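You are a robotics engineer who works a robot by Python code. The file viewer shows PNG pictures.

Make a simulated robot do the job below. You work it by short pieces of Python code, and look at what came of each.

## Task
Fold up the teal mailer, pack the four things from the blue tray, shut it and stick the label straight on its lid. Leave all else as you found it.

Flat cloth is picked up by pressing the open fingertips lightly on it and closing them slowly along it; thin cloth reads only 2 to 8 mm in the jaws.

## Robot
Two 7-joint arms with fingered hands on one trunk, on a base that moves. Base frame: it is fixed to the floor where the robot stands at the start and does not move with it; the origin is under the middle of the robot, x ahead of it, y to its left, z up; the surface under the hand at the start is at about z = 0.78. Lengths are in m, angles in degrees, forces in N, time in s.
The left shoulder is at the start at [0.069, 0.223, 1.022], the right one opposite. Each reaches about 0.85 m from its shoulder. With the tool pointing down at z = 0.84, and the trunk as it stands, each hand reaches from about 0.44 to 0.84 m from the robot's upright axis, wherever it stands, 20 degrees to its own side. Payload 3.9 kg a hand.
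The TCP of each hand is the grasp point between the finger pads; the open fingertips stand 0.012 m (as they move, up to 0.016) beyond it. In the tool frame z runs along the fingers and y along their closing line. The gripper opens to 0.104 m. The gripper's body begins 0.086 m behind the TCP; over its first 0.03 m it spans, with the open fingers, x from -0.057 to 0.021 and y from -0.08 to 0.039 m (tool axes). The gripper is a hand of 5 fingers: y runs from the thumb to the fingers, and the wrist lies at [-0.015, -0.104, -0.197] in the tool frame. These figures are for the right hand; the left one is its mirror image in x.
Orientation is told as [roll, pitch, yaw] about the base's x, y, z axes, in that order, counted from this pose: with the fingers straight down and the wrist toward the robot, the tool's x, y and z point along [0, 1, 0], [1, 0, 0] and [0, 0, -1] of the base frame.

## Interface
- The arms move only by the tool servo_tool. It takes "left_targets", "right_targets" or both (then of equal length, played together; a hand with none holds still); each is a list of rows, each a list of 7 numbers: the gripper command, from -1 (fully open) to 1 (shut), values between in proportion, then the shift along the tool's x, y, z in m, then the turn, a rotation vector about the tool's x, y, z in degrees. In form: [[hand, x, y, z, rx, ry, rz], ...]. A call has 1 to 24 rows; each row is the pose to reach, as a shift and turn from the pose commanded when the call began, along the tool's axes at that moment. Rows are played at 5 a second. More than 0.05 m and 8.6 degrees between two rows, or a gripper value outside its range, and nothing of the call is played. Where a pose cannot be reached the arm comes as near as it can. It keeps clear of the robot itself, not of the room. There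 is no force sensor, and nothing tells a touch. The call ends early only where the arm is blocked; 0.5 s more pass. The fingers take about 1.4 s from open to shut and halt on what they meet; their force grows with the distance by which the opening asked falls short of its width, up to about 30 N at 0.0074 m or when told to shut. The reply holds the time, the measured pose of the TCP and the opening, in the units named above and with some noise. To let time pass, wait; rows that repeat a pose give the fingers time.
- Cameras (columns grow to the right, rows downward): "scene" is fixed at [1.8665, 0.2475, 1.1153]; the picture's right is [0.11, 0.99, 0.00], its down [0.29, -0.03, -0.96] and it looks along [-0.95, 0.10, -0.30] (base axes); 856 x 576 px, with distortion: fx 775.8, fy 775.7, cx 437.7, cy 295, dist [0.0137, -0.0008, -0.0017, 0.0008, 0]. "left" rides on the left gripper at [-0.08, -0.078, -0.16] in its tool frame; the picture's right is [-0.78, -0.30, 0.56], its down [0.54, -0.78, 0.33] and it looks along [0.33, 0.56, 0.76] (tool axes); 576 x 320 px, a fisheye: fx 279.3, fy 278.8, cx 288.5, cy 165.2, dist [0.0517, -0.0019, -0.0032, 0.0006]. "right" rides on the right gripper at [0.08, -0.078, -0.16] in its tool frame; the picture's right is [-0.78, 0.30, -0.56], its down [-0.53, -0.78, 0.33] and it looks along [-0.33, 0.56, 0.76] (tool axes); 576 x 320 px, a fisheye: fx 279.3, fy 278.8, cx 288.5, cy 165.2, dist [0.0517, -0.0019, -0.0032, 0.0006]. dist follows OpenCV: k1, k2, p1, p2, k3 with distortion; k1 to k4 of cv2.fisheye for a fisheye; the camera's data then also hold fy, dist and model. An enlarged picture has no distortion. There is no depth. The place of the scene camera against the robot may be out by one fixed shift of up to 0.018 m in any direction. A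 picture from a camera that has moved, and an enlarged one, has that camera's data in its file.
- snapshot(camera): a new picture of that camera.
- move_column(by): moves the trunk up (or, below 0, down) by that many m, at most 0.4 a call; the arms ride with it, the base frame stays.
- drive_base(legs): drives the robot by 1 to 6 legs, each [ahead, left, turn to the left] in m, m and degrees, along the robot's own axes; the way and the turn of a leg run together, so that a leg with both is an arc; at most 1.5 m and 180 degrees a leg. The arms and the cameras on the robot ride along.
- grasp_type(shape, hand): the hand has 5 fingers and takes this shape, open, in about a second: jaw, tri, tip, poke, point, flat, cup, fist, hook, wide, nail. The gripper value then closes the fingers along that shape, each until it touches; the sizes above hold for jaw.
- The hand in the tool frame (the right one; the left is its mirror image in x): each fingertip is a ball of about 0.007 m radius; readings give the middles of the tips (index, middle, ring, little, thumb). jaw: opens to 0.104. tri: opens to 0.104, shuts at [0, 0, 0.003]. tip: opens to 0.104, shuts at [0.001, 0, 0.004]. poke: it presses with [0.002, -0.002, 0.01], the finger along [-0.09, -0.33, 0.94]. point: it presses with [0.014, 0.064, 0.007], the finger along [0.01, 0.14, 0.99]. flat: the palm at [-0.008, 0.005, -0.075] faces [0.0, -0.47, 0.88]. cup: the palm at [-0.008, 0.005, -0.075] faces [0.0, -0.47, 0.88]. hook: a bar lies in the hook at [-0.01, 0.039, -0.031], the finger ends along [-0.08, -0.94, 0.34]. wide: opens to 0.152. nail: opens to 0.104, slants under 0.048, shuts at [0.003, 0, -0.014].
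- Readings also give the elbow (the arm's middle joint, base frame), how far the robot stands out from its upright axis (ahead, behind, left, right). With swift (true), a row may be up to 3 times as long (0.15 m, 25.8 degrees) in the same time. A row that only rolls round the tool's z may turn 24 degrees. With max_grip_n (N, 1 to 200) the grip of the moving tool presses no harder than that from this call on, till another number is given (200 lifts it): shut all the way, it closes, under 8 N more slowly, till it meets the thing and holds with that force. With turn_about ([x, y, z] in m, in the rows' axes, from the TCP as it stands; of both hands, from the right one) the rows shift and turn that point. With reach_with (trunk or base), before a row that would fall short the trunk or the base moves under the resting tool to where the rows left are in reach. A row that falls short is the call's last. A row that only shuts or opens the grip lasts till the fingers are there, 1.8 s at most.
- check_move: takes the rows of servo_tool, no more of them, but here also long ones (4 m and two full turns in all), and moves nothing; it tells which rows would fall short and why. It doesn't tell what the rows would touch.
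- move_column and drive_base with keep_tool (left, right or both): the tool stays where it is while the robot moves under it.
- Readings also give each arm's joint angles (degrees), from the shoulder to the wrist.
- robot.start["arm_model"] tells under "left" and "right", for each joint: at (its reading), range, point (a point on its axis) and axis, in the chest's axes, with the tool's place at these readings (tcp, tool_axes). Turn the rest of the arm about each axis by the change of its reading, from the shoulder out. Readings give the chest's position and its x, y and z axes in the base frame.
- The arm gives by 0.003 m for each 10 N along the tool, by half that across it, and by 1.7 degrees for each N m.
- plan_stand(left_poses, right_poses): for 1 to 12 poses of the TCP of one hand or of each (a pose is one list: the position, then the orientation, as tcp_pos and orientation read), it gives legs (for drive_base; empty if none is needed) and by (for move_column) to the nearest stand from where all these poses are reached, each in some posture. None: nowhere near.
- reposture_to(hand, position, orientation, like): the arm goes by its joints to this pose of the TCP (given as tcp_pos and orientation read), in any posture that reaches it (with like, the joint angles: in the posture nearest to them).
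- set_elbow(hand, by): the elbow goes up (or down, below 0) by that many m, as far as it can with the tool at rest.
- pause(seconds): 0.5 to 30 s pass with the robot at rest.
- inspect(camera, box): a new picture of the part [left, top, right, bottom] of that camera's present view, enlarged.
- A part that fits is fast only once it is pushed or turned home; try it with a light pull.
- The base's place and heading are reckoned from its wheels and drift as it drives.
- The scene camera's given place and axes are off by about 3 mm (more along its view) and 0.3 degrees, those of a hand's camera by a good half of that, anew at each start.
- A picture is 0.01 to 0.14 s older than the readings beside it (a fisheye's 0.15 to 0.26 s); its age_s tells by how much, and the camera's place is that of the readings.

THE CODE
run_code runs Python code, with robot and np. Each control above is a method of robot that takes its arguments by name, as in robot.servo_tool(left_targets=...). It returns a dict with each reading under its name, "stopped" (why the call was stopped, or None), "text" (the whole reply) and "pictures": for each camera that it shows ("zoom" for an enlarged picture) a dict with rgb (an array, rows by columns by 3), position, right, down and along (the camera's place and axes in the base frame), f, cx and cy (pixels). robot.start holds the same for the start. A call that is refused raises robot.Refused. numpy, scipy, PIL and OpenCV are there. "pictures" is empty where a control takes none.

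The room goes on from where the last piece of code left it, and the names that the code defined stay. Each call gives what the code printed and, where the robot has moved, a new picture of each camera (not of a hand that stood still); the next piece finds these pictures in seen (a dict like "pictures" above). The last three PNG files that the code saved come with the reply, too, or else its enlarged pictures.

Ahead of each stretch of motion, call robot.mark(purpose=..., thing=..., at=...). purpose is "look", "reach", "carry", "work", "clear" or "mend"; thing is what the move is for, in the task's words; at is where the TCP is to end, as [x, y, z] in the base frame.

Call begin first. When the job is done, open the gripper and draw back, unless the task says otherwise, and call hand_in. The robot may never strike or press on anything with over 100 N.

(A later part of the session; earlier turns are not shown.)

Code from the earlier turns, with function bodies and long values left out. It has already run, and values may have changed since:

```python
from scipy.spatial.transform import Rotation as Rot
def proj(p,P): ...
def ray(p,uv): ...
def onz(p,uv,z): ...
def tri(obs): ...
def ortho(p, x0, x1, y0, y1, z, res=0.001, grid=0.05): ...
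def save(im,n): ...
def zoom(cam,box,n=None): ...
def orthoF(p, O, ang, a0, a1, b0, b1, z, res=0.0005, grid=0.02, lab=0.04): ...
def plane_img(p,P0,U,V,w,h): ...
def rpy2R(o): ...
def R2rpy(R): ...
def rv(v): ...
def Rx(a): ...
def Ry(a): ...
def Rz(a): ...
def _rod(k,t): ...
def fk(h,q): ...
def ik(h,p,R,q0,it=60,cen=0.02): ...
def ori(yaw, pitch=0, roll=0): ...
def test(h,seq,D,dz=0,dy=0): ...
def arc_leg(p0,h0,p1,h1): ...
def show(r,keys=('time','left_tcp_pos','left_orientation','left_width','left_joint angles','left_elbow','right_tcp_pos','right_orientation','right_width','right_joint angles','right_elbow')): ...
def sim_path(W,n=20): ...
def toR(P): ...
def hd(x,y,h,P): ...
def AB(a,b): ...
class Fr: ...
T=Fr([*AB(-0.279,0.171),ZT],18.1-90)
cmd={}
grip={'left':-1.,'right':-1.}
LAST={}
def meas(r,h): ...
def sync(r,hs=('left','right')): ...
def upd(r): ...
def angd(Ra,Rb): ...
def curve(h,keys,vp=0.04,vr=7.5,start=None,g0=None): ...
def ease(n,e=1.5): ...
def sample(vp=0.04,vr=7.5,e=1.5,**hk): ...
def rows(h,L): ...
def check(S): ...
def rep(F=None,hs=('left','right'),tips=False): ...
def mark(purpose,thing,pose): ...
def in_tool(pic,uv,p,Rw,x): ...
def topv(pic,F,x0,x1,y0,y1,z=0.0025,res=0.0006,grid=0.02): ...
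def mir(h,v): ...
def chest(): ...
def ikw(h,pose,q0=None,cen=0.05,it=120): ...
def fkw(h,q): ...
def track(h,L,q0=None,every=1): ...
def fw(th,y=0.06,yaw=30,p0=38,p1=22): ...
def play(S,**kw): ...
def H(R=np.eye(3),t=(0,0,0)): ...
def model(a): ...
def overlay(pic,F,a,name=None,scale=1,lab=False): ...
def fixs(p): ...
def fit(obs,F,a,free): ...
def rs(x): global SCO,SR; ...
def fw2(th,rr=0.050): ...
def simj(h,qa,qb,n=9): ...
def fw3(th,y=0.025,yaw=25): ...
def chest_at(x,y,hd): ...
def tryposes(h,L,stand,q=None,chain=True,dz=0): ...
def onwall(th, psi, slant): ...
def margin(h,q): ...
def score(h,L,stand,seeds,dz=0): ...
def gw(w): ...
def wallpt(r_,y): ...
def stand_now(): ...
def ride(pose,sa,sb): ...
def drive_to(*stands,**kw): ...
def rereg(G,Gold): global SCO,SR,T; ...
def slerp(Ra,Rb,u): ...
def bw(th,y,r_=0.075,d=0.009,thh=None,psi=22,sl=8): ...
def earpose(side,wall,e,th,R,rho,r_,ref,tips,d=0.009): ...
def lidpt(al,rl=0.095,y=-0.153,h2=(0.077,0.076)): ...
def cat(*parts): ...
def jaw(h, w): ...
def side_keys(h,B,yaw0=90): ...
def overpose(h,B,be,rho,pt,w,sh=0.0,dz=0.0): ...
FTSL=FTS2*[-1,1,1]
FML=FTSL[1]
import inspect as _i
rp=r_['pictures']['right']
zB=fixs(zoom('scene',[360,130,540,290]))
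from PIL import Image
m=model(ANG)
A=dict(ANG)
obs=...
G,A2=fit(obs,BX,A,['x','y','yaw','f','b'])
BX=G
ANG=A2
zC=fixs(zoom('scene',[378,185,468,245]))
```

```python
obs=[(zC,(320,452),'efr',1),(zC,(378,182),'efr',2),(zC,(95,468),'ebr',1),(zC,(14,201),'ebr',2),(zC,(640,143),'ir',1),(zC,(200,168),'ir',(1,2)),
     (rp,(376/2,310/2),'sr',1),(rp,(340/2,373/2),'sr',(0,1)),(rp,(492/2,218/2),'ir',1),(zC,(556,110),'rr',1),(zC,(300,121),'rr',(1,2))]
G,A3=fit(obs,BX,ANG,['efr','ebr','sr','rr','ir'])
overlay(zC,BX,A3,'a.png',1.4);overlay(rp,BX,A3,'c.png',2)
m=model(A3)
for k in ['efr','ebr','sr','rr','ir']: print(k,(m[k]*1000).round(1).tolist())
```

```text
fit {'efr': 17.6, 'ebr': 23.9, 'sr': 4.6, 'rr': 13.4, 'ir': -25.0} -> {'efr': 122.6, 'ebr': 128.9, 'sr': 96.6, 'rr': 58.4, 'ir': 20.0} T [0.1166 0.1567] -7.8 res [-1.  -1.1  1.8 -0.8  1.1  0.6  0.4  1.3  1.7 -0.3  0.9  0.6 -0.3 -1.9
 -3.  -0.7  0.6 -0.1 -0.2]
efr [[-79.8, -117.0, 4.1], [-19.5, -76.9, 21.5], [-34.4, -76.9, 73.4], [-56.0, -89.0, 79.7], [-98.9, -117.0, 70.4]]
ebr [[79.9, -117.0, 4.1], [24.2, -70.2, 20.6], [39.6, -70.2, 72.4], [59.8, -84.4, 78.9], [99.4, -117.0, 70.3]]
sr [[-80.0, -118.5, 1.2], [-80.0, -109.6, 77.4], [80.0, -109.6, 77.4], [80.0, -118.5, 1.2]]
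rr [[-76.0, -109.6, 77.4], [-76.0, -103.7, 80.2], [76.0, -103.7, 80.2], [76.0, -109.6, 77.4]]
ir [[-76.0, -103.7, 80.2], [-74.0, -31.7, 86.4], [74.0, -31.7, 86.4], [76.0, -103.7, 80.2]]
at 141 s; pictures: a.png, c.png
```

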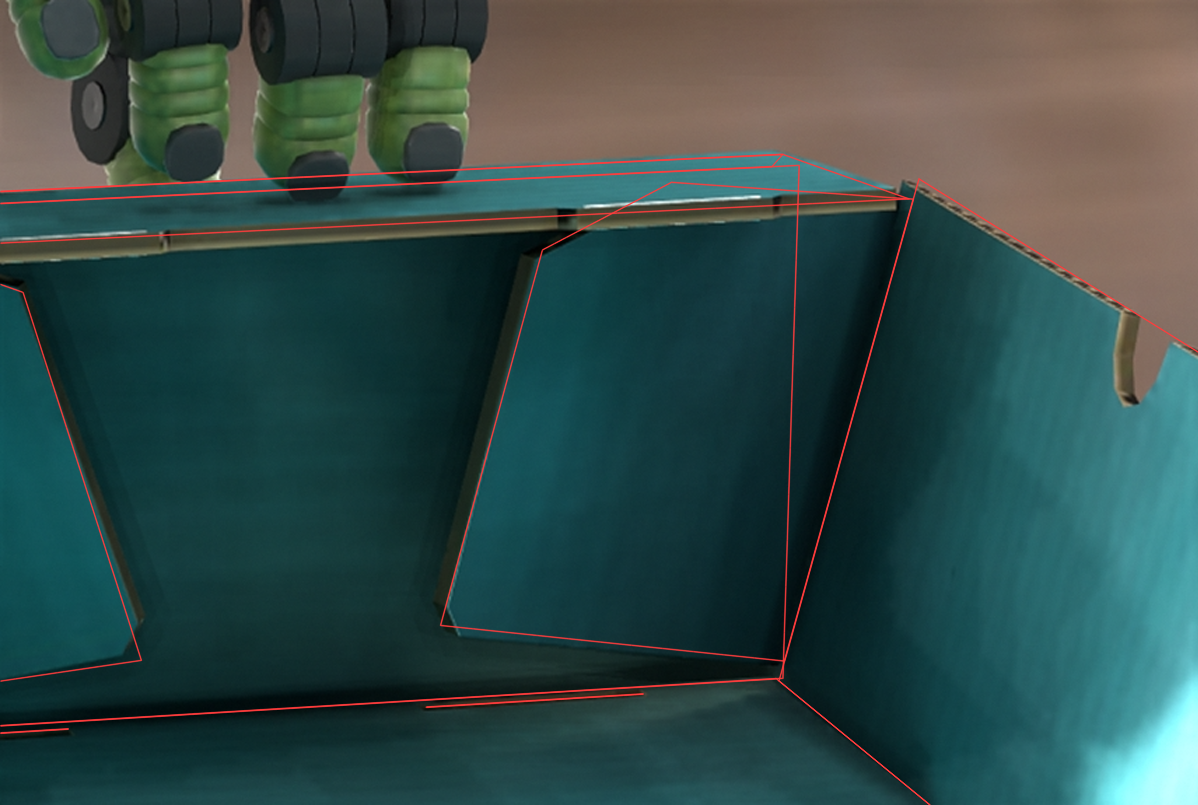

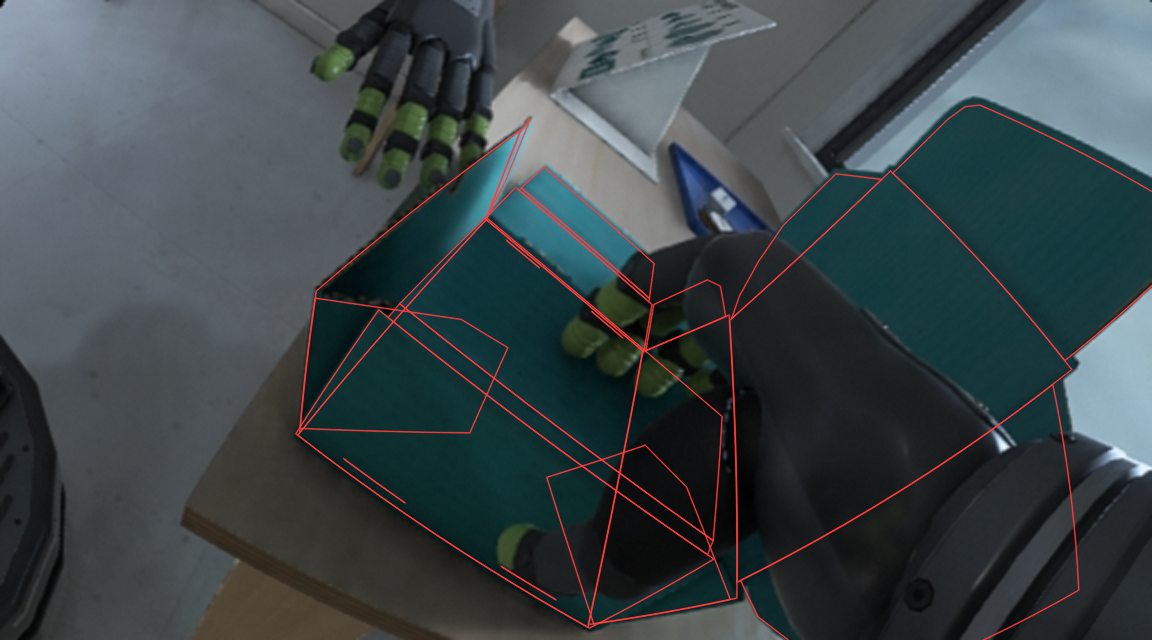

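```python
ANG=A3
RB=[(0,60,85,13,.054,.042,0),(8,72,87,12,.056,.038,0),(30,80,87,11,.057,.034,0),(55,82,82,10,.058,.028,0),(80,82,72,8,.054,.026,1),(105,82,60,6,.056,.025,1),(130,80,50,5,.057,.026,1),(155,78,42,5,.057,.028,1)]
RF=[(-9,78,84,15,.058,.035,3),(5,88,82,14,.06,.034,3),(30,90,78,10,.048,.03,2),(55,88,78,4,.062,.028,2),(80,85,83,-3,.054,.025,1),(105,80,91,-10,.057,.024,1),(130,76,98,-14,.05,.026,0),(155,72,103,-15,.054,.028,0)]
def earkeys(wall,Rs,pr=False):
    out=[]
    for e,th,yaw,pt,rho,r_,ref in Rs:
        P,info=earpose('l',wall,e,th,ori(-yaw,pt),rho,r_,ref,FTSL)
        if pr: print(info)
        out.append(P)
    return out
KB=earkeys('b',RB,True);KF=earkeys('f',RF,True)
def flatpt(h,s,x=0.005): return mir(h,[-x,0.88*s+0.47*0.060,0.47*s-0.88*0.060])
PRESS=BX.pose([0,0.122,0.070],ori(-85,28),flatpt('left',0.005))
ANC=BX.pose([-0.015,-0.02,-0.004],ori(60,0),jaw('right',0.0)[0])
LL=[('F%d'%i,KF[i]) for i in (0,4,7)]+[('B%d'%i,KB[i]) for i in (0,4,7)]+[('press',PRESS)]+[('lo%d'%b,overpose('left',BX,b,0.05,p,w)) for b,p,w in ((25,28,0.085),(90,20,0.06),(172,0,0.0))]
RR=[('anc',ANC)]+[('ro%d'%b,overpose('right',BX,b,0.05,p,w)) for b,p,w in ((25,28,0.085),(90,20,0.06),(172,0,0.0))]
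ql=[np.array(LAST['left_joint angles'])];qr=[np.array(LAST['right_joint angles'])]
for st in [stand_now(),(-0.40,0.08,0),(-0.40,0.15,-5),(-0.38,0.18,-8),(-0.36,0.2,-8),(-0.33,0.2,-8),(-0.33,0.24,-14)]:
    print(np.round(st,2),score('left',LL,st,ql),score('right',RR,st,qr))
```

```text
e0 ref [0.108 0.171 0.033] rho [54. 45. 56. 81. 95.] dist [  9.  29.  47.  62. -24.] thumbR 0.098
e8 ref [0.092 0.174 0.037] rho [ 56.  44.  51.  72. 101.] dist [  9.  29.  50.  72. -17.] thumbR 0.103
e30 ref [0.065 0.171 0.038] rho [ 57.  38.  36.  47. 108.] dist [ 9. 23. 47. 76.  3.] thumbR 0.108
e55 ref [0.041 0.158 0.035] rho [ 58.  35.  25.  25. 108.] dist [ 9. 16. 38. 69. 21.] thumbR 0.110
e80 ref [0.032 0.136 0.034] rho [ 78.  54.  39.  30. 123.] dist [ 9. 10. 28. 59. 33.] thumbR 0.127
e105 ref [0.027 0.111 0.034] rho [ 79.  56.  37.  22. 118.] dist [14.  9. 23. 51. 47.] thumbR 0.127
e130 ref [0.035 0.087 0.035] rho [ 78.  57.  35.  13. 107.] dist [19.  9. 18. 41. 62.] thumbR 0.124
e155 ref [0.053 0.069 0.035] rho [74. 57. 33.  5. 89.] dist [25.  9. 11. 27. 75.] thumbR 0.116
e-9 ref [-0.104  0.173  0.032] rho [40. 28. 36. 58. 84.] dist [77. 57. 34.  9. 99.] thumbR 0.130
e5 ref [-0.084  0.178  0.035] rho [24. 18. 32. 60. 60.] dist [ 70.  47.  26.   9. 105.] thumbR 0.121
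e30 ref [-0.063  0.163  0.031] rho [20. 26. 48. 80. 33.] dist [43. 20.  9.  7. 91.] thumbR 0.097
e55 ref [-0.034  0.16   0.031] rho [22. 38. 62. 92. 14.] dist [28. 10.  9. 20. 75.] thumbR 0.076
e80 ref [-0.03   0.135  0.031] rho [ 34.  54.  77. 103.  11.] dist [20.  9. 16. 35. 59.] thumbR 0.060
e105 ref [-0.027  0.111  0.035] rho [35. 57. 78. 98.  6.] dist [13.  9. 22. 46. 42.] thumbR 0.042
e130 ref [-0.043  0.092  0.037] rho [ 50.  71.  87. 100.  16.] dist [ 9. 11. 30. 59. 28.] thumbR 0.032
e155 ref [-0.058  0.072  0.037] rho [54. 73. 82. 84. 17.] dist [ 9. 18. 41. 73. 17.] thumbR 0.024
[-0.42 -0.02  9.4 ] [14, 12, 8, -56, 18, 44, 12, 2, 10, 15] [39, 35, 41, 43]
[-0.4   0.08  0.  ] [36, 20, 12, -19, 30, 32, 28, 17, 23, 22] [39, 39, 41, 41]
[-0.4   0.15 -5.  ] [32, 26, 14, -2, 37, 26, 37, 26, 30, 26] [37, 45, 46, 38]
[-0.38  0.18 -8.  ] [21, 31, 16, 22, 43, 19, 43, 32, 35, 29] [34, 42, 44, 37]
[-0.36  0.2  -8.  ] [18, 33, 17, 25, 38, 15, 43, 35, 37, 30] [28, 42, 41, 37]
[-0.33  0.2  -8.  ] [13, 26, 18, 27, 32, 9, 36, 38, 34, 32] [22, 36, 34, 34]
[ -0.33   0.24 -14.  ] [6, 20, 19, 33, 25, 5, 31, 32, 29, 30] [26, 37, 41, 35]
at 141 s; pictures: none, as the robot has not moved
```

```python
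def handpts(h,shape,w=0.0):
    C=[]
    if shape=='jaw':
        for x,zt in ((0.006,0.003),(-0.011,0.004),(-0.028,0.0),(-0.043,-0.016)):
            kx=np.interp(x,[-0.043,0.006],[-0.046,0.012])
            tip=[x,w/2+0.007,zt];mid=[(x+kx)/2,0.03+0.3*w,-0.042+0.3*zt];kn=[kx,0.012,-0.085]
            C+=[('fing',tip,mid,0.007,0.0095),('fing',mid,kn,0.0095,0.012)]
        tt=[0,-w/2-0.007,0.0025];tm=[0.002,-0.038-0.18*w,-0.05];tb=[0.0,-0.055,-0.11]
        C+=[('thumb',tt,tm,0.007,0.012),('thumb',tm,tb,0.012,0.02)]
    else:
        F=np.array([mir('left',t) for t in FTSL]) if False else FTSL*[-1,1,1]
        for t,kx in zip(F[:4],(0.012,-0.008,-0.027,-0.046)):
            C+=[('fing',t,[kx,0.018,-0.078],0.007,0.012)]
        C+=[('thumb',F[4],[0.015,-0.03,-0.105],0.007,0.017)]
    for x in (0.005,-0.04): C+=[('palm',[x,0.01,-0.092],[x*0.7-0.005,-0.055,-0.145],0.018,0.022)]
    C+=[('wrist',[-0.015,-0.055,-0.145],[-0.015,-0.104,-0.197],0.033,0.04),('cam',[0.08,-0.078,-0.16],[0.04,-0.09,-0.18],0.02,0.02)]
    P=[];r=[];nm=[]
    for n_,a,b,ra,rb in C:
        for u in np.linspace(0,1,7): P.append(np.array(a)*(1-u)+np.array(b)*u);r.append(ra*(1-u)+rb*u);nm.append(n_)
    P=np.array(P)
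    if h=='left': P=P*[-1,1,1]
    return P,np.array(r),nm
def polydist(P,V):
    n=np.cross(V[1]-V[0],V[2]-V[1]);n/=np.linalg.norm(n);c=V.mean(0)
    dn=(P-V[0])@n;ins=np.ones(len(P),bool);de=np.full(len(P),9.)
    for i in range(len(V)):
        a,b=V[i],V[(i+1)%len(V)];e=b-a;o=np.cross(e,n);o*=np.sign(o@(a-c))
        ins&=((P-a)@o<=0);u=np.clip((P-a)@e/(e@e),0,1);de=np.minimum(de,np.linalg.norm(P-a-u[:,None]*e,axis=1))
    return np.where(ins,np.abs(dn),de)
def wg(g): return (1-g)/2*0.104
def clear(h,shape,L,A,B=None,panels=None,thr=0.012,g=None,show=True):
    B=B or BX;M=model(A);out=[]
    for i,k in enumerate(L):
        P,r,nm=handpts(h,shape,wg(k[2] if len(k)>2 else (grip[h] if g is None else g)));P=B.l(k[0]+P@k[1].T);res=[]
        for pn,V in M.items():
            if pn.startswith('slot') or (panels and pn not in panels): continue
            d=polydist(P,V)-r-0.00125;j=d.argmin()
            if d[j]<thr: res.append('%s-%s %d'%(pn,nm[j],round(d[j]*1000)))
        if res and show: print(' ',i,res)
        out.append(res)
    return out
print(gw(0.0),gw(0.104),grip)
ST=(-0.38,0.18,-8);S0=stand_now()
Rpost=(*BX.pose([-0.02,-0.03,0.165],ori(62,0),jaw('right',0.02)[0]),gw(0.02))
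Lpost=BX.pose([-0.03,0.20,0.125],ori(-85,13),FML)
Rpre=(*ride(Rpost,ST,S0),Rpost[2]);Lpre=ride(Lpost,ST,S0)
print('pre R',BX.l(Rpre[0]),'pre L tip',BX.l(Lpre[0]+Lpre[1]@FML))
p,R=cmd['right'];Rk=[(p+BX.R@[-0.008,-0.022,0.05],R,gw(0.075)),(p+BX.R@[-0.03,-0.015,0.098],Rot.from_matrix(R).__mul__(Rot.from_rotvec(0.4*Rot.from_matrix(R.T@Rpre[1]).as_rotvec())).as_matrix(),gw(0.06)),Rpre]
p,R=cmd['left'];Lk=[(p+BX.R@[-0.022,0.03,0.035],R),Lpre]
S=sample(left=Lk,right=Rk);check(S)
track('left',S['left'],every=3);track('right',S['right'],every=3)
AR=dict(ANG,sr=55,rr=31,ir=14,efr=81,ebr=81,f=72,b=72)
print('R');clear('right','jaw',S['right'],AR,panels=['lid','dr','tuck','ir']);print('L');clear('left','flat',S['left'],ANG)
print('ride')
U=[tuple(np.array(S0)*(1-u)+np.array(ST)*u) for u in np.linspace(0,1,6)]
clear('right','jaw',[(*ride(Rpre,S0,s),Rpre[2]) for s in U],AR,thr=0.03);clear('left','flat',[ride(Lpre,S0,s) for s in U],AR,thr=0.03)
print('anchor');clear('right','jaw',[(*ANC,1)],AR,thr=0.03)
```

```text
1.0 -1.0 {'left': -1.0, 'right': -0.2692307692307694}
pre R [-0.07206167 -0.1018962   0.169     ] pre L tip [-0.13644399  0.1292751   0.125     ]
check(7 rows): every row is in reach
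  0 [ 37.  69. -26. 118. 111. -62. -50.] err 0.000 0.0 elb [-0.38  0.53  0.14] wr [-0.1   0.41  0.18]
  3 [ 38.  75. -19. 111. 123. -73. -58.] err 0.000 0.0 elb [-0.39  0.54  0.17] wr [-0.1   0.48  0.23]
  6 [ 52.  67. -22.  92. 120. -91. -64.] err 0.000 0.0 elb [-0.34  0.53  0.15] wr [-0.06  0.54  0.25]
  0 [ 73.  36. -49.  99.  97. -65. -31.] err 0.000 0.0 elb [-0.05 -0.36  0.12] wr [ 0.11 -0.13  0.24]
  3 [ 89.  35. -52. 106.  92. -75.  -3.] err 0.000 0.0 elb [-0.02 -0.35  0.19] wr [ 0.06 -0.1   0.35]
  6 [ 98.  28. -62. 109.  84. -81.  18.] err 0.000 0.0 elb [-0.   -0.31  0.23] wr [ 0.01 -0.04  0.37]
R
  0 ['ir-thumb -6']
  1 ['ir-thumb 9']
  2 ['ir-thumb 12']
L
  0 ['f-fing 4']
ride
anchor
  0 ['base-fing -7', 'ir-wrist 21']
at 141 s; pictures: scene
```

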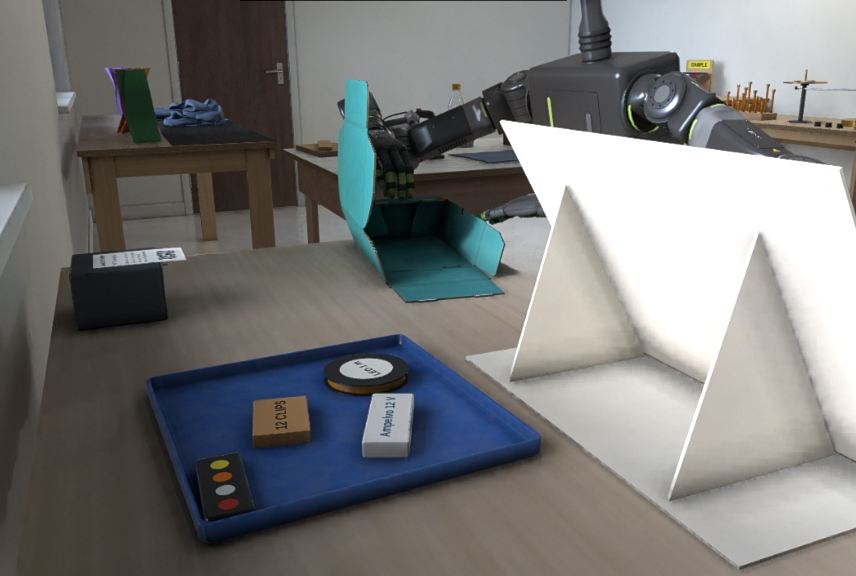

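```python
SIGN=[np.array([(0.046,0.645,0),(0.046,1.07,0),(0.195,1.07,0.265),(0.195,0.645,0.265)]),np.array([(0.05,0.645,0.003),(0.05,1.07,0.003),(0.24,1.07,0.003),(0.24,0.645,0.003)])]
def armclear(h,L,stand,q=None,shape='flat',dz=0,every=1,pr=True):
    Cc,Rc=chest_at(*stand);Cc=Cc+[0,0,dz];q=np.array(LAST[h+'_joint angles']) if q is None else q;worst=9
    for i,k in enumerate(L):
        q,e,a,pts=ik(h,Rc.T@(k[0]-Cc),Rc.T@k[1],q,it=40,cen=0.02);W=T.l(Cc+pts@Rc.T)
        P,r,_=handpts(h,shape,wg(k[2]) if len(k)>2 else 0.05);P=T.l(k[0]+P@k[1].T)
        u=np.linspace(0,1,12)[:,None];P=np.vstack([P,W[3]*(1-u)+W[5]*u,W[1]*(1-u)+W[3]*u]);r=np.r_[r,np.linspace(0.055,0.042,12),np.full(12,0.055)]
        d=min((polydist(P,V)-r).min() for V in SIGN);worst=min(worst,d)
        tb=(P[-24:,2]-r[-24:])[(P[-24:,0]>-0.05)&(P[-24:,1]>-0.05)]
        if pr and (i%every==0 or i==len(L)-1): print(' ',i,q.round(0),'err %.3f'%e,'m %d'%margin(h,q),'elb',W[3].round(2),'wr',W[5].round(2),'sign %d'%(d*1000),'table %d'%(tb.min()*1000 if len(tb) else 999))
    return q,worst
print([j['range'] for j in robot.start['arm_model']['left']['joints']] if 'joints' in robot.start['arm_model']['left'] else robot.start['arm_model']['left'])
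Lpost=BX.pose([-0.0,0.16,0.125],ori(-70,18),FML)
Lapp=[BX.pose([0.06,0.215,0.075],ori(-75,12),FML),BX.pose([0.135,0.205,0.045],ori(-82,12),FML)]
for st in [(-0.38,0.18,-8),(-0.36,0.14,-6),(-0.35,0.12,-8),(-0.36,0.10,-10)]:
    print(st);armclear('left',[Lpost]+Lapp+KB[::2]+[KB[-1]]+KF[::3]+[PRESS],st)
```

```text
{'at': [9.77, 69.27, 43.46, 132.46, 79.64, -102.46, 27.52], 'range': [[-66.0, 170.0], [-23.0, 147.0], [-147.0, 147.0], [2.0, 144.0], [-164.0, 164.0], [-115.0, 115.0], [-172.0, 172.0]], 'point': [[0.0381, 0.1516, 0.0006], [0.0381, 0.2211, 0.0008], [0.044, 0.3131, -0.0333], [0.0699, 0.5326, -0.0978], [0.1182, 0.5058, -0.0158], [0.2016, 0.4127, 0.1475], [0.2431, 0.4128, 0.1114]], 'axis': [[0.0004, -1.0, -0.0018], [0.9852, 0.0001, 0.1714], [-0.0603, -0.9359, 0.3471], [0.7942, -0.2556, -0.5513], [-0.4054, 0.453, -0.794], [-0.3025, -0.8861, -0.3511], [-0.7548, -0.0022, 0.6559]], 'slides': [False, False, False, False, False, False, False], 'tcp': [0.3448, 0.3982, -0.0238], 'tool_axes': [[-0.0006, 1.0, 0.0027], [0.9781, 0.0, 0.2081], [0.2081, 0.0028, -0.9781]]}
(-0.38, 0.18, -8)
  0 [ 42.  73. -20. 106. 120. -67. -52.] err 0.000 m 38 elb [-0.18  0.69  0.16] wr [0.09 0.57 0.23] sign 66 table 149
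  1 [ 58.  59. -29.  79. 110. -86. -65.] err 0.000 m 28 elb [-0.11  0.65  0.13] wr [0.18 0.6  0.2 ] sign -5 table 99
  2 [ 77.  40. -38.  42. 100. -96. -85.] err 0.000 m 18 elb [-0.02  0.56  0.15] wr [0.28 0.58 0.17] sign 24 table 91
  3 [ 75.  37. -38.  46. 101. -94. -84.] err 0.000 m 21 elb [-0.02  0.55  0.13] wr [0.29 0.54 0.16] sign 49 table 76
  4 [ 68.  44. -37.  62. 104. -93. -77.] err 0.000 m 21 elb [-0.05  0.59  0.12] wr [0.25 0.54 0.17] sign 35 table 65
  5 [ 50.  61. -32. 100. 102. -72. -49.] err 0.000 m 42 elb [-0.13  0.66  0.12] wr [0.13 0.52 0.18] sign 66 table 90
  6 [ 50.  63. -38. 123.  76. -62.  -3.] err 0.000 m 21 elb [-0.14  0.66  0.12] wr [0.05 0.43 0.19] sign 134 table 113
  7 [ 53.  57. -41. 125.  63. -67.  13.] err 0.000 m 18 elb [-0.11  0.64  0.11] wr [0.04 0.39 0.19] sign 129 table 97
  8 [ 25.  94. -36. 121. 139. -48. -86.] err 0.000 m 23 elb [-0.23  0.72  0.26] wr [0.   0.56 0.14] sign 93 table 99
  9 [ 38.  73. -25. 112. 108. -71. -53.] err 0.000 m 31 elb [-0.18  0.69  0.16] wr [0.07 0.53 0.19] sign 89 table 126
  10 [  71.   45.  -44.   99.   91. -101.  -51.] err 0.000 m 13 elb [-0.04  0.59  0.13] wr [0.15 0.39 0.25] sign 97 table 76
  11 [ 47.  46. -27.  95. 112. -74. -62.] err 0.000 m 41 elb [-0.11  0.6   0.06] wr [0.15 0.47 0.14] sign 80 table 27
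(-0.36, 0.14, -6)
  0 [ 37.  77. -17. 104. 125. -68. -58.] err 0.000 m 38 elb [-0.19  0.67  0.17] wr [0.09 0.57 0.23] sign 66 table 156
  1 [ 57.  60. -27.  78. 111. -89. -69.] err 0.000 m 25 elb [-0.11  0.62  0.13] wr [0.18 0.6  0.2 ] sign -2 table 100
  2 [ 77.  41. -37.  41. 100. -99. -88.] err 0.000 m 16 elb [-0.02  0.54  0.15] wr [0.28 0.58 0.17] sign 33 table 92
  3 [ 74.  39. -37.  47. 101. -97. -86.] err 0.000 m 18 elb [-0.02  0.53  0.13] wr [0.29 0.54 0.16] sign 58 table 75
  4 [ 67.  46. -36.  63. 104. -96. -80.] err 0.000 m 19 elb [-0.05  0.57  0.12] wr [0.25 0.54 0.17] sign 44 table 65
  5 [ 47.  64. -29.  99. 106. -74. -54.] err 0.000 m 41 elb [-0.14  0.64  0.13] wr [0.13 0.52 0.18] sign 73 table 95
  6 [ 45.  68. -33. 124.  82. -60.  -9.] err 0.000 m 20 elb [-0.16  0.65  0.14] wr [0.05 0.43 0.19] sign 150 table 121
  7 [ 48.  62. -37. 127.  68. -64.   8.] err 0.000 m 16 elb [-0.14  0.63  0.12] wr [0.04 0.39 0.19] sign 149 table 112
  8 [ 28.  99. -42. 119. 147. -51. -97.] err 0.000 m 17 elb [-0.24  0.68  0.28] wr [0.   0.56 0.14] sign 93 table 99
  9 [ 33.  78. -23. 111. 114. -70. -60.] err 0.000 m 32 elb [-0.2   0.67  0.18] wr [0.07 0.53 0.19] sign 91 table 138
  10 [  69.   49.  -41.  102.   92. -103.  -54.] err 0.000 m 12 elb [-0.05  0.58  0.13] wr [0.15 0.39 0.25] sign 109 table 86
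  11 [ 44.  49. -24.  96. 115. -76. -64.] err 0.000 m 38 elb [-0.12  0.58  0.06] wr [0.15 0.47 0.14] sign 90 table 30
(-0.35, 0.12, -8)
  0 [ 21.  96. -16. 105. 147. -58. -76.] err 0.000 m 16 elb [-0.2   0.66  0.27] wr [0.09 0.57 0.23] sign 66 table 186
  1 [ 49.  66. -21.  79. 114. -89. -71.] err 0.000 m 25 elb [-0.12  0.61  0.14] wr [0.18 0.6  0.2 ] sign -1 table 106
  2 [  73.   46.  -33.   45.  101. -100.  -87.] err 0.000 m 14 elb [-0.01  0.53  0.14] wr [0.28 0.58 0.17] sign 36 table 86
  3 [ 69.  45. -33.  51. 102. -98. -85.] err 0.000 m 17 elb [-0.02  0.53  0.12] wr [0.29 0.54 0.16] sign 61 table 69
  4 [ 62.  52. -31.  66. 106. -97. -80.] err 0.000 m 18 elb [-0.05  0.56  0.12] wr [0.25 0.54 0.17] sign 47 table 64
  5 [ 37.  71. -22. 101. 111. -72. -58.] err 0.000 m 42 elb [-0.15  0.63  0.14] wr [0.13 0.52 0.18] sign 76 table 107
  6 [ 33.  78. -25. 126.  87. -53. -12.] err 0.000 m 17 elb [-0.17  0.64  0.18] wr [0.05 0.43 0.19] sign 161 table 137
  7 [ 38.  71. -29. 130.  72. -59.   7.] err 0.000 m 13 elb [-0.15  0.63  0.14] wr [0.04 0.39 0.19] sign 163 table 122
  8 [  41.  104.  -60.  119.  151.  -53. -104.] err 0.000 m 12 elb [-0.23  0.66  0.3 ] wr [0.   0.56 0.14] sign 93 table 99
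  9 [ 39.  92. -38. 112. 127. -60. -71.] err 0.000 m 31 elb [-0.2   0.66  0.25] wr [0.07 0.53 0.19] sign 91 table 147
  10 [  65.   56.  -38.  105.   95. -101.  -55.] err 0.000 m 13 elb [-0.06  0.58  0.14] wr [0.15 0.39 0.25] sign 115 table 94
  11 [ 38.  57. -22.  99. 121. -73. -68.] err 0.000 m 41 elb [-0.12  0.59  0.08] wr [0.15 0.47 0.14] sign 92 table 45
(-0.36, 0.1, -10)
  0 [ 27. 100. -27. 101. 155. -59. -84.] err 0.000 m 9 elb [-0.2   0.63  0.29] wr [0.09 0.57 0.23] sign 66 table 186
  1 [ 47.  67. -17.  74. 114. -92. -74.] err 0.000 m 22 elb [-0.12  0.59  0.14] wr [0.18 0.6  0.2 ] sign 0 table 108
  2 [  75.   47.  -31.   38.   98. -103.  -93.] err 0.000 m 11 elb [-0.01  0.51  0.15] wr [0.28 0.58 0.17] sign 48 table 96
  3 [  70.   46.  -31.   46.  101. -101.  -89.] err 0.000 m 14 elb [-0.01  0.5   0.13] wr [0.29 0.54 0.16] sign 73 table 76
  4 [  62.   53.  -28.   61.  105. -100.  -84.] err 0.000 m 15 elb [-0.05  0.54  0.12] wr [0.25 0.54 0.17] sign 57 table 68
  5 [ 31.  74. -16.  98. 114. -72. -62.] err 0.000 m 42 elb [-0.16  0.61  0.16] wr [0.13 0.52 0.18] sign 80 table 117
  6 [ 18.  86. -13. 124.  95. -45. -19.] err 0.000 m 20 elb [-0.18  0.63  0.22] wr [0.05 0.43 0.19] sign 173 table 151
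  7 [ 26.  76. -17. 128.  76. -55.   2.] err 0.000 m 15 elb [-0.16  0.62  0.16] wr [0.04 0.39 0.19] sign 180 table 135
  8 [  44.  107.  -65.  115.  155.  -56. -109.] err 0.000 m 9 elb [-0.24  0.63  0.31] wr [0.   0.56 0.14] sign 93 table 99
  9 [ 40.  97. -43. 109. 133. -60. -79.] err 0.000 m 30 elb [-0.2   0.63  0.27] wr [0.07 0.53 0.19] sign 91 table 147
  10 [  62.   60.  -34.  104.   96. -102.  -58.] err 0.000 m 13 elb [-0.07  0.56  0.14] wr [0.15 0.39 0.25] sign 131 table 98
  11 [ 35.  60. -18.  96. 124. -75. -71.] err 0.000 m 39 elb [-0.13  0.57  0.09] wr [0.15 0.47 0.14] sign 101 table 58
at 141 s; pictures: none, as the robot has not moved
```

```python
Lpost=BX.pose([-0.03,0.14,0.115],ori(-78,16),FML)
Lapp=[BX.pose([0.045,0.16,0.095],ori(-80,12),FML),BX.pose([0.10,0.178,0.085],ori(-82,12),FML),BX.pose([0.145,0.172,0.055],ori(-84,12),FML)]
AL=dict(AR,f=72,b=72)
clear('left','flat',[Lpost]+Lapp+KB[:1],AL,thr=0.02)
import itertools
def scan(h,L,st,dz,q0):
    Cc,Rc=chest_at(*st);Cc=Cc+[0,0,dz];q=np.array(q0);mm=99;q2=0;sg=9;er=0
    for k in L:
        q,e,a,pts=ik(h,Rc.T@(k[0]-Cc),Rc.T@k[1],q,it=40,cen=0.02);W=T.l(Cc+pts@Rc.T)
        u=np.linspace(0,1,12)[:,None];P=W[3]*(1-u)+W[5]*u;r=np.linspace(0.055,0.042,12)
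        sg=min(sg,min((polydist(P,V)-r).min() for V in SIGN));mm=min(mm,margin(h,q));q2=max(q2,abs(q[1]));er=max(er,e)
    return round(mm),round(q2),round(sg*1000),round(er*1000)
LLs=[Lpost]+Lapp+KB[::2]+[KB[-1]]+KF[::3]+[KF[-1],PRESS]
for dz in (0,0.06,0.12):
    for st in [(-0.39,0.17,-7),(-0.37,0.17,-7),(-0.35,0.17,-7),(-0.37,0.21,-7),(-0.35,0.21,-7),(-0.39,0.21,-14)]:
        print(dz,st,scan('left',LLs,st,dz,LAST['left_joint angles']),scan('right',[x[1] for x in RR],st,dz,LAST['right_joint angles']))
```

```text
2 ['ebl-fing 12']
  3 ['ebl-fing 16']
  4 ['ebl-fing 4']
0 (-0.39, 0.17, -7) (13, 90, 32, 0) (36, 47, 564, 0)
0 (-0.37, 0.17, -7) (13, 95, 26, 0) (31, 50, 564, 0)
0 (-0.35, 0.17, -7) (13, 99, 20, 0) (27, 53, 564, 0)
0 (-0.37, 0.21, -7) (16, 88, 13, 0) (29, 53, 564, 0)
0 (-0.35, 0.21, -7) (14, 93, 6, 0) (25, 56, 564, 0)
0 (-0.39, 0.21, -14) (14, 100, 15, 0) (38, 38, 564, 0)
0.06 (-0.39, 0.17, -7) (5, 83, 34, 0) (38, 47, 564, 0)
0.06 (-0.37, 0.17, -7) (19, 88, 29, 0) (34, 51, 564, 0)
0.06 (-0.35, 0.17, -7) (17, 92, 23, 0) (30, 54, 564, 0)
0.06 (-0.37, 0.21, -7) (21, 82, 18, 0) (32, 54, 564, 0)
0.06 (-0.35, 0.21, -7) (17, 85, 12, 0) (28, 57, 564, 0)
0.06 (-0.39, 0.21, -14) (20, 94, 19, 0) (43, 39, 564, 0)
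0.12 (-0.39, 0.17, -7) (-4, 63, -29, 170) (43, 47, 564, 0)
0.12 (-0.37, 0.17, -7) (10, 78, 33, 0) (39, 50, 564, 0)
0.12 (-0.35, 0.17, -7) (21, 82, 28, 0) (34, 54, 564, 0)
0.12 (-0.37, 0.21, -7) (17, 75, 23, 0) (37, 53, 564, 0)
0.12 (-0.35, 0.21, -7) (22, 77, 18, 0) (32, 57, 564, 0)
0.12 (-0.39, 0.21, -14) (18, 83, 24, 0) (44, 38, 564, 0)
at 141 s; pictures: none, as the robot has not moved
```

```python
C0=chest();print(T.l(C0[0]),C0[1].round(3))
robot.mark(purpose='mend',thing='teal mailer: let the jammed right wall go',at=[round(float(x),3) for x in cmd['right'][0]+[0,0,0.10]])
r=upd(robot.move_column(by=0.10));print(r['text'])
C1=chest();print(T.l(C1[0]),C1[1].round(3))
for h in cmd: print(h,(meas(LAST,h)[0]-cmd[h][0])@BX.R)
zB=fixs(zoom('scene',[360,130,540,290]))
```

```text
[-0.39314122 -0.00558894  0.2478    ] [[ 0.453  0.886  0.097]
 [-0.867  0.464 -0.184]
 [-0.208 -0.001  0.978]]
time: 143.1
left_tcp_pos: [0.5851, 0.5434, 0.8813]
left_orientation: [0.2, -14.9, -141.4]
left_width: 0.0002
left_shape: flat
left_fingertips: [[-0.0105, 0.0942, -0.0215], [0.0107, 0.1064, -0.0208], [0.0337, 0.1002, -0.0264], [0.0547, 0.0756, -0.0365], [-0.0405, 0.0568, -0.046]]
left_joint angles: [30.3, 55.2, -22.3, 109.7, 101.1, -71.5, -49.4]
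left_elbow: [0.7061, 0.9201, 0.9664]
right_tcp_pos: [0.433, 0.3358, 0.9571]
right_orientation: [0.3, -19.8, 18.8]
right_width: 0.0654
right_shape: jaw
right_fingertips: [[0.0057, 0.0389, 0.0036], [-0.0108, 0.0396, 0.0045], [-0.0283, 0.0401, -0.0003], [-0.0426, 0.0429, -0.0133], [0.0, -0.0417, 0.0032]]
right_joint angles: [59.8, 24.8, -38.3, 87.6, 89.0, -74.0, -38.3]
right_elbow: [0.0405, 0.3907, 0.9749]
trunk travel left (down, up): [-0.25, 0.141]
robot x, y, heading: [0.2114, 0.8063, -62.5]
stands out: [0.585, 0.393, 0.569, 0.427]
chest position: [0.2117, 0.8188, 1.135]
chest axes: [[0.4624, -0.8835, -0.0746], [0.886, 0.4638, -0.001], [0.0354, -0.0657, 0.9972]]
[-0.43080424 -0.01105859  0.3545    ] [[ 0.462  0.886  0.035]
 [-0.884  0.464 -0.066]
 [-0.075 -0.001  0.997]]
left [-7.18334266e-05 -4.54902911e-04  9.76947567e-02]
right [0.00115076 0.00252539 0.09885536]
Traceback (most recent call last):
  File "code89", line 6, in <module>
    zB=fixs(zoom('scene',[360,130,540,290]))
  File "code33", line 39, in fixs
    if np.linalg.norm(p['position']-S0['scene']['position'])<1e-3:
                                    ~~^^^^^^^^^
TypeError: tuple indices must be integers or slices, not str
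at 143 s; pictures: scene, right, left, 240_zoom.png
```

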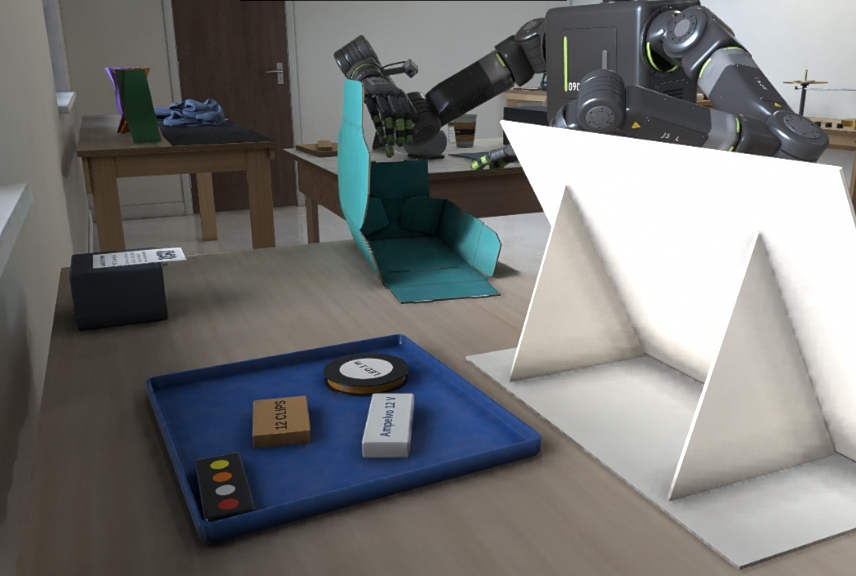

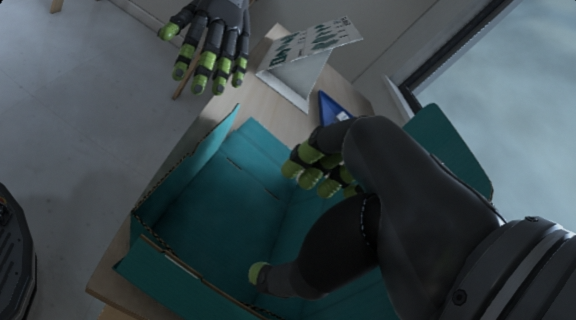

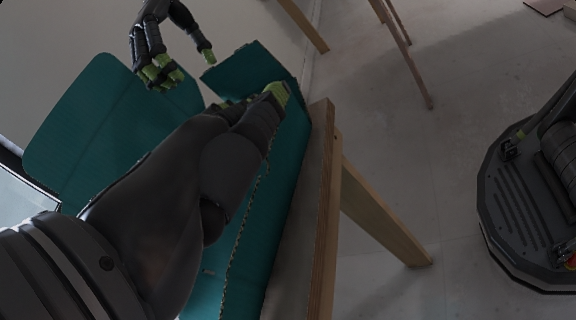

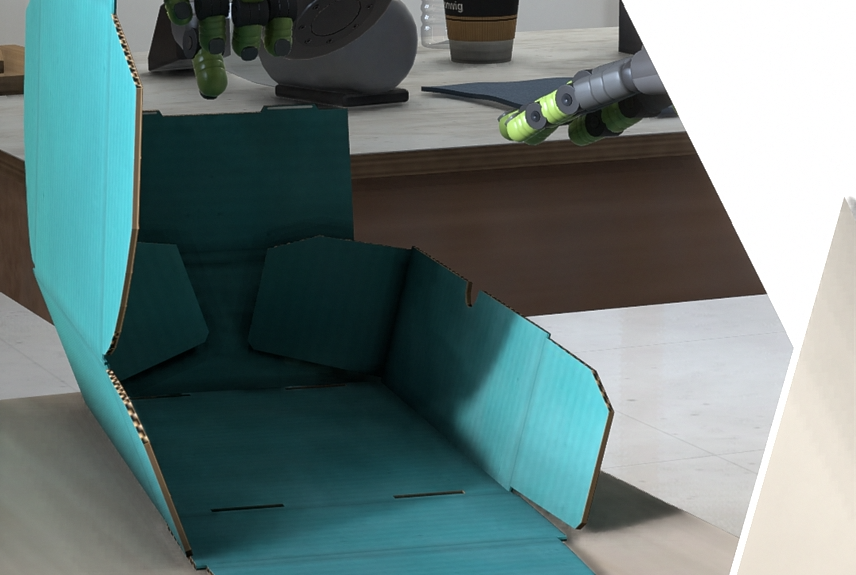

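```python
S0=robot.start['pictures']
import types
used=set()
for n_,f in list(globals().items()):
    if isinstance(f,types.FunctionType) and f.__code__.co_filename.startswith('code'):
        def names(c):
            s=set(c.co_names)
            for k in c.co_consts:
                if isinstance(k,types.CodeType): s|=names(k)
            return s
        used|={x for x in names(f.__code__) if x in globals() and not callable(globals()[x]) and not isinstance(globals()[x],types.ModuleType)}
print(sorted(used))
for h in cmd: cmd[h]=meas(LAST,h)
zB=fixs(zoom('scene',[360,130,540,290]));rp=seen['right'];lp=seen['left']
obs=[(zB,(212,510),'slotlb',1),(zB,(283,506),'slotlb',0),(zB,(394,496),'slotlf',1),(zB,(463,492),'slotlf',0),(zB,(415,249),'f',2),(zB,(550,335),'f',1),(zB,(510,490),'f',0),(zB,(381,379),'f',3),(zB,(107,360),'b',2),
 (zB,(346,108),'ir',1),(zB,(250,350),'efr',1),(zB,(320,236),'efr',3),(zB,(208,344),'ebr',1),(zB,(141,90),'dl',4),(rp,(113,268),'sr',1),(rp,(142,238),'ir',1),(lp,(257,41),'ir',1)]
BX,ANG=fit(obs,BX,dict(AR),['x','y','yaw','f','b','sr','rr','efr','ebr','lid'])
overlay(zB,BX,ANG,'a.png',1.4);overlay(rp,BX,ANG,'b.png',2);overlay(lp,BX,ANG,'c.png',2)
```

```text
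['BX', 'C', 'CR', 'FT', 'FTSL', 'LAST', 'M0', 'MD', 'O', 'R', 'R0', 'RS', 'Rr', 'S0', 'SCO', 'SIGN', 'SR', 'T', 'ZT', 'cmd', 'grip', 'hull', 'l', 'obs0', 'p_now', 'pose', 'qn', 'r_', 'rh', 'robot', 'rx', 'ry', 'x', 'zs']
fit {'x': 2.7, 'y': 3.3, 'yaw': -0.5, 'f': 2.9, 'b': 0.4, 'sr': -3.7, 'rr': -5.2, 'efr': 13.0, 'ebr': 0.1, 'lid': 0.5} -> {'f': 74.9, 'b': 72.4, 'sr': 51.3, 'rr': 25.8, 'efr': 94.0, 'ebr': 81.1, 'lid': 20.5} T [0.1197 0.1596] -8.4 res [-0.3  0.7 -0.6  0.3  0.   1.3 -0.4  1.  -0.4 -1.9  0.8 -0.3 -0.8  1.3
 -1.3  1.5  1.4  0.3 -0.   0.4 -0.2  0.   0.2  0.1  0.9 -2.1  0.  -1.
  0.2  0.8 -1.2 -1.1 -0.7 -0.8]
at 143 s; pictures: a.png, b.png, c.png
```

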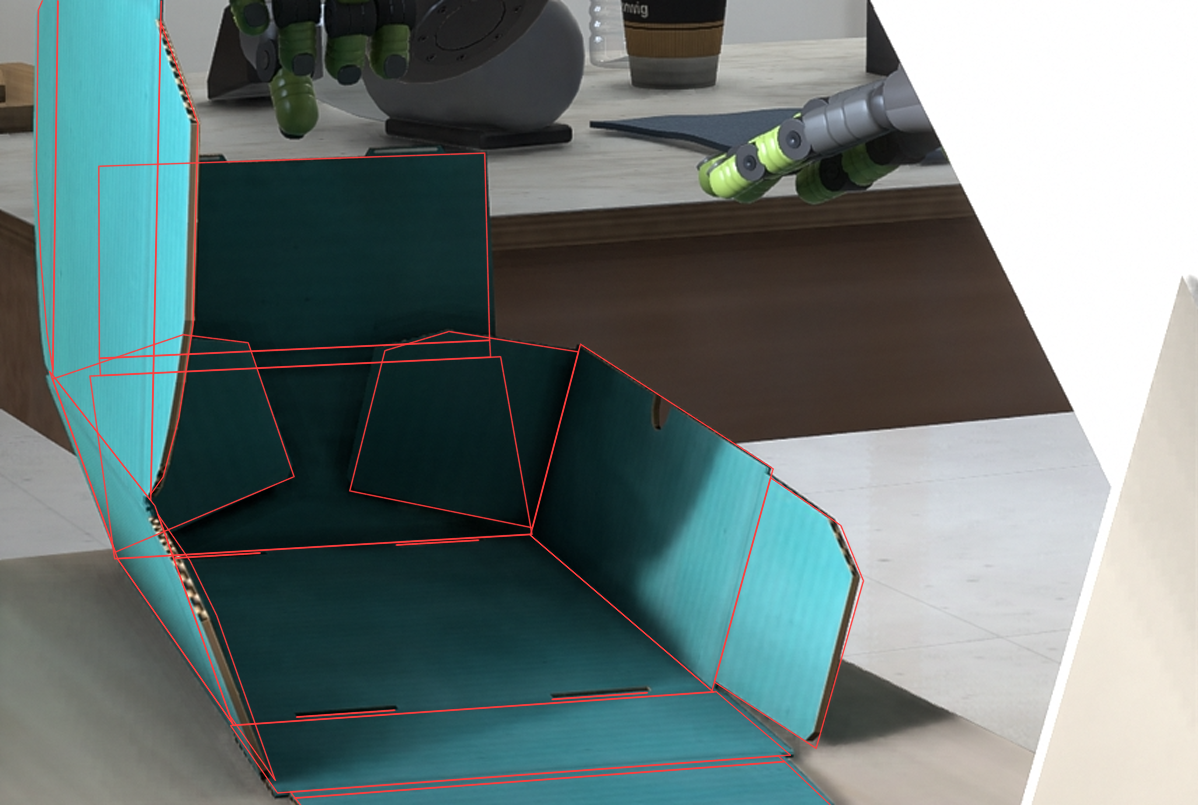

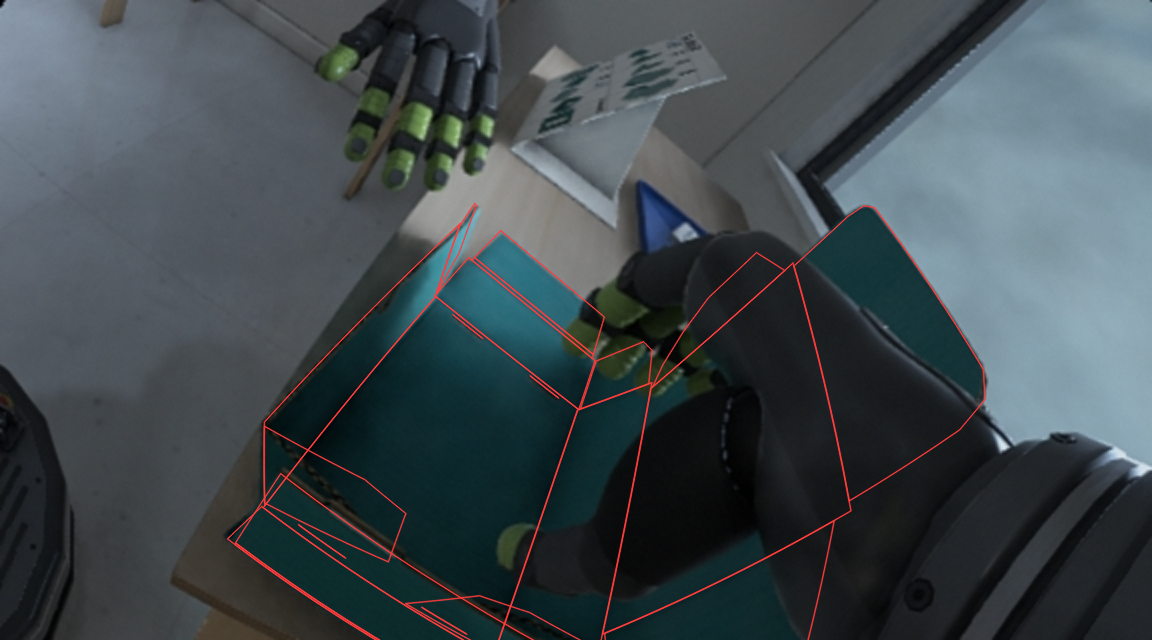

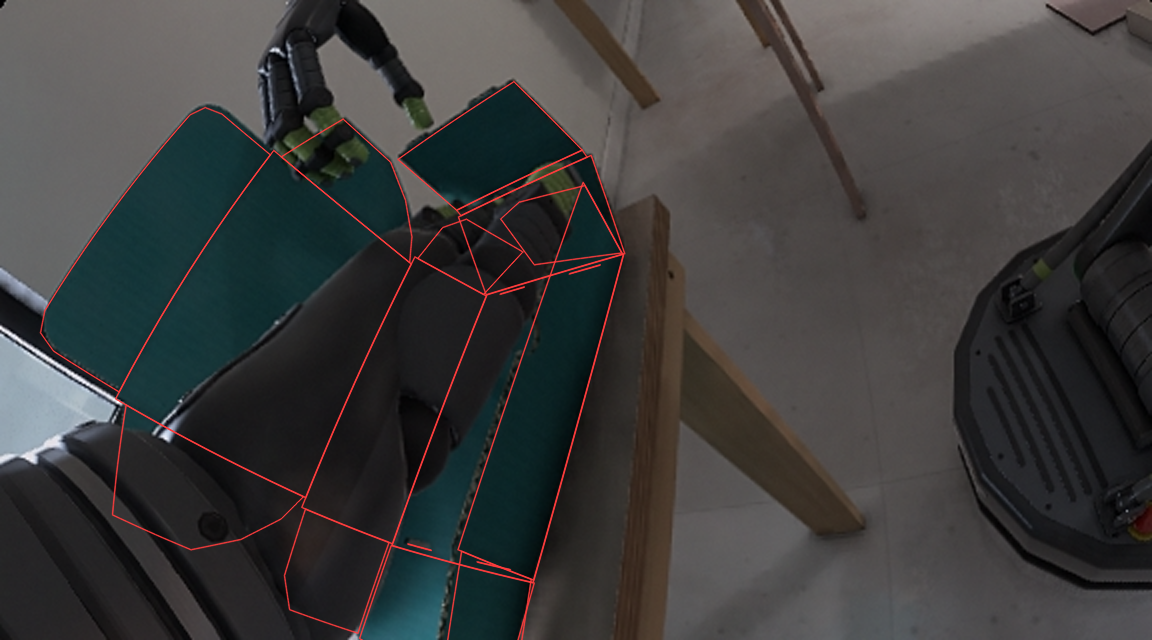

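```python
KB=earkeys('b',RB);KF=earkeys('f',RF)
PRESS=BX.pose([0,0.122,0.070],ori(-85,28),flatpt('left',0.005))
ANC=BX.pose([-0.015,-0.02,-0.004],ori(60,0),jaw('right',0.0)[0])
Lpost=BX.pose([-0.03,0.14,0.115],ori(-78,16),FML)
Lapp=[BX.pose([0.045,0.16,0.095],ori(-80,12),FML),BX.pose([0.10,0.178,0.085],ori(-82,12),FML),BX.pose([0.145,0.172,0.055],ori(-84,12),FML)]
LLs=[Lpost]+Lapp+KB[::2]+[KB[-1]]+KF[::3]+[KF[-1],PRESS]
RRs=[ANC]+[overpose('right',BX,b,0.05,p,w) for b,p,w in ((25,28,0.085),(90,20,0.06),(172,0,0.0))]
SN=stand_now()
for st in [(-0.35,0.17,-7),(-0.33,0.17,-7),(-0.31,0.17,-7),(-0.33,0.14,-7),(-0.31,0.14,-7),(-0.33,0.19,-10),(-0.31,0.17,-11),(-0.33,0.14,-2)]:
    print(st,scan('left',LLs,st,0,LAST['left_joint angles']),scan('right',RRs,st,0,LAST['right_joint angles']),'R tcp',BX.l(ride(cmd['right'],SN,st)[0]).round(3),'L tip',BX.l((lambda k:k[0]+k[1]@FML)(ride(cmd['left'],SN,st))).round(3))
```

```text
(-0.35, 0.17, -7) (-4, 58, -28, 171) (42, 43, 560, 0) R tcp [ 0.054 -0.066  0.177] L tip [-0.036  0.069  0.148]
(-0.33, 0.17, -7) (10, 76, 32, 0) (37, 46, 560, 0) R tcp [ 0.074 -0.063  0.177] L tip [-0.016  0.072  0.148]
(-0.31, 0.17, -7) (21, 80, 26, 0) (33, 49, 560, 0) R tcp [ 0.093 -0.061  0.177] L tip [0.004 0.075 0.148]
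(-0.33, 0.14, -7) (-2, 77, 39, 1) (40, 43, 560, 0) R tcp [ 0.078 -0.093  0.177] L tip [-0.012  0.042  0.148]
(-0.31, 0.14, -7) (17, 84, 35, 0) (35, 46, 560, 0) R tcp [ 0.098 -0.09   0.177] L tip [0.008 0.045 0.148]
(-0.33, 0.19, -10) (19, 80, 24, 0) (39, 43, 560, 0) R tcp [ 0.07  -0.071  0.177] L tip [-0.013  0.069  0.148]
(-0.31, 0.17, -11) (18, 91, 22, 0) (36, 43, 560, 0) R tcp [ 0.092 -0.097  0.177] L tip [0.012 0.044 0.148]
(-0.33, 0.14, -2) (8, 68, 43, 20) (35, 51, 560, 0) R tcp [ 0.077 -0.048  0.177] L tip [-0.024  0.079  0.148]
at 143 s; pictures: none, as the robot has not moved
```

```python
ST=(-0.315,0.165,-6)
mark('reach','teal mailer: left ears',ride(cmd['left'],stand_now(),ST))
r=drive_to(ST,keep_tool='right')
print(r['text']);rep(BX)
zB=fixs(zoom('scene',[360,130,540,290]))
```

```text
stopped None stand [-0.321  0.175 -6.3  ]
time: 148.0
left_tcp_pos: [0.7067, 0.4144, 0.8821]
left_orientation: [-0.1, -15.3, -156.9]
left_width: 0.0002
left_shape: flat
left_fingertips: [[-0.0105, 0.0942, -0.0215], [0.0107, 0.1064, -0.0208], [0.0337, 0.1002, -0.0264], [0.0547, 0.0756, -0.0365], [-0.0405, 0.0568, -0.046]]
left_joint angles: [30.2, 55.2, -22.2, 109.6, 101.5, -71.5, -49.5]
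left_elbow: [0.9255, 0.7426, 0.9654]
right_tcp_pos: [0.436, 0.3377, 0.9598]
right_orientation: [0.2, -19.6, 18.2]
right_width: 0.0654
right_shape: jaw
right_fingertips: [[0.0057, 0.0389, 0.0036], [-0.0108, 0.0396, 0.0045], [-0.0283, 0.0401, -0.0003], [-0.0426, 0.0429, -0.0133], [0.0, -0.0417, 0.0032]]
right_joint angles: [52.5, 34.4, -33.2, 101.6, 102.0, -83.3, -45.1]
right_elbow: [0.0859, 0.4485, 0.9625]
trunk travel left (down, up): [-0.25, 0.141]
robot x, y, heading: [0.4226, 0.772, -78.2]
stands out: [0.516, 0.393, 0.568, 0.478]
chest position: [0.4203, 0.7792, 1.134]
chest axes: [[0.2081, -0.9753, -0.0741], [0.978, 0.2087, -0.0008], [0.0163, -0.0723, 0.9973]]
left t 148.0 tcp [-37.5 170.6 101.6] dev mm [ 2.6 -5.   0.8] deg 0.5 w 0.0002 q [ 30  55 -22 110 102 -72 -50] elb [-0.14  0.64  0.18]
right t 148.0 tcp [  -7.7 -109.2  179.3] dev mm [-1.4  3.3  2.7] deg 0.7 w 0.0654 q [ 52  34 -33 102 102 -83 -45] elb [-0.12 -0.25  0.18]
at 148 s; pictures: scene, left, 244_zoom.png
```

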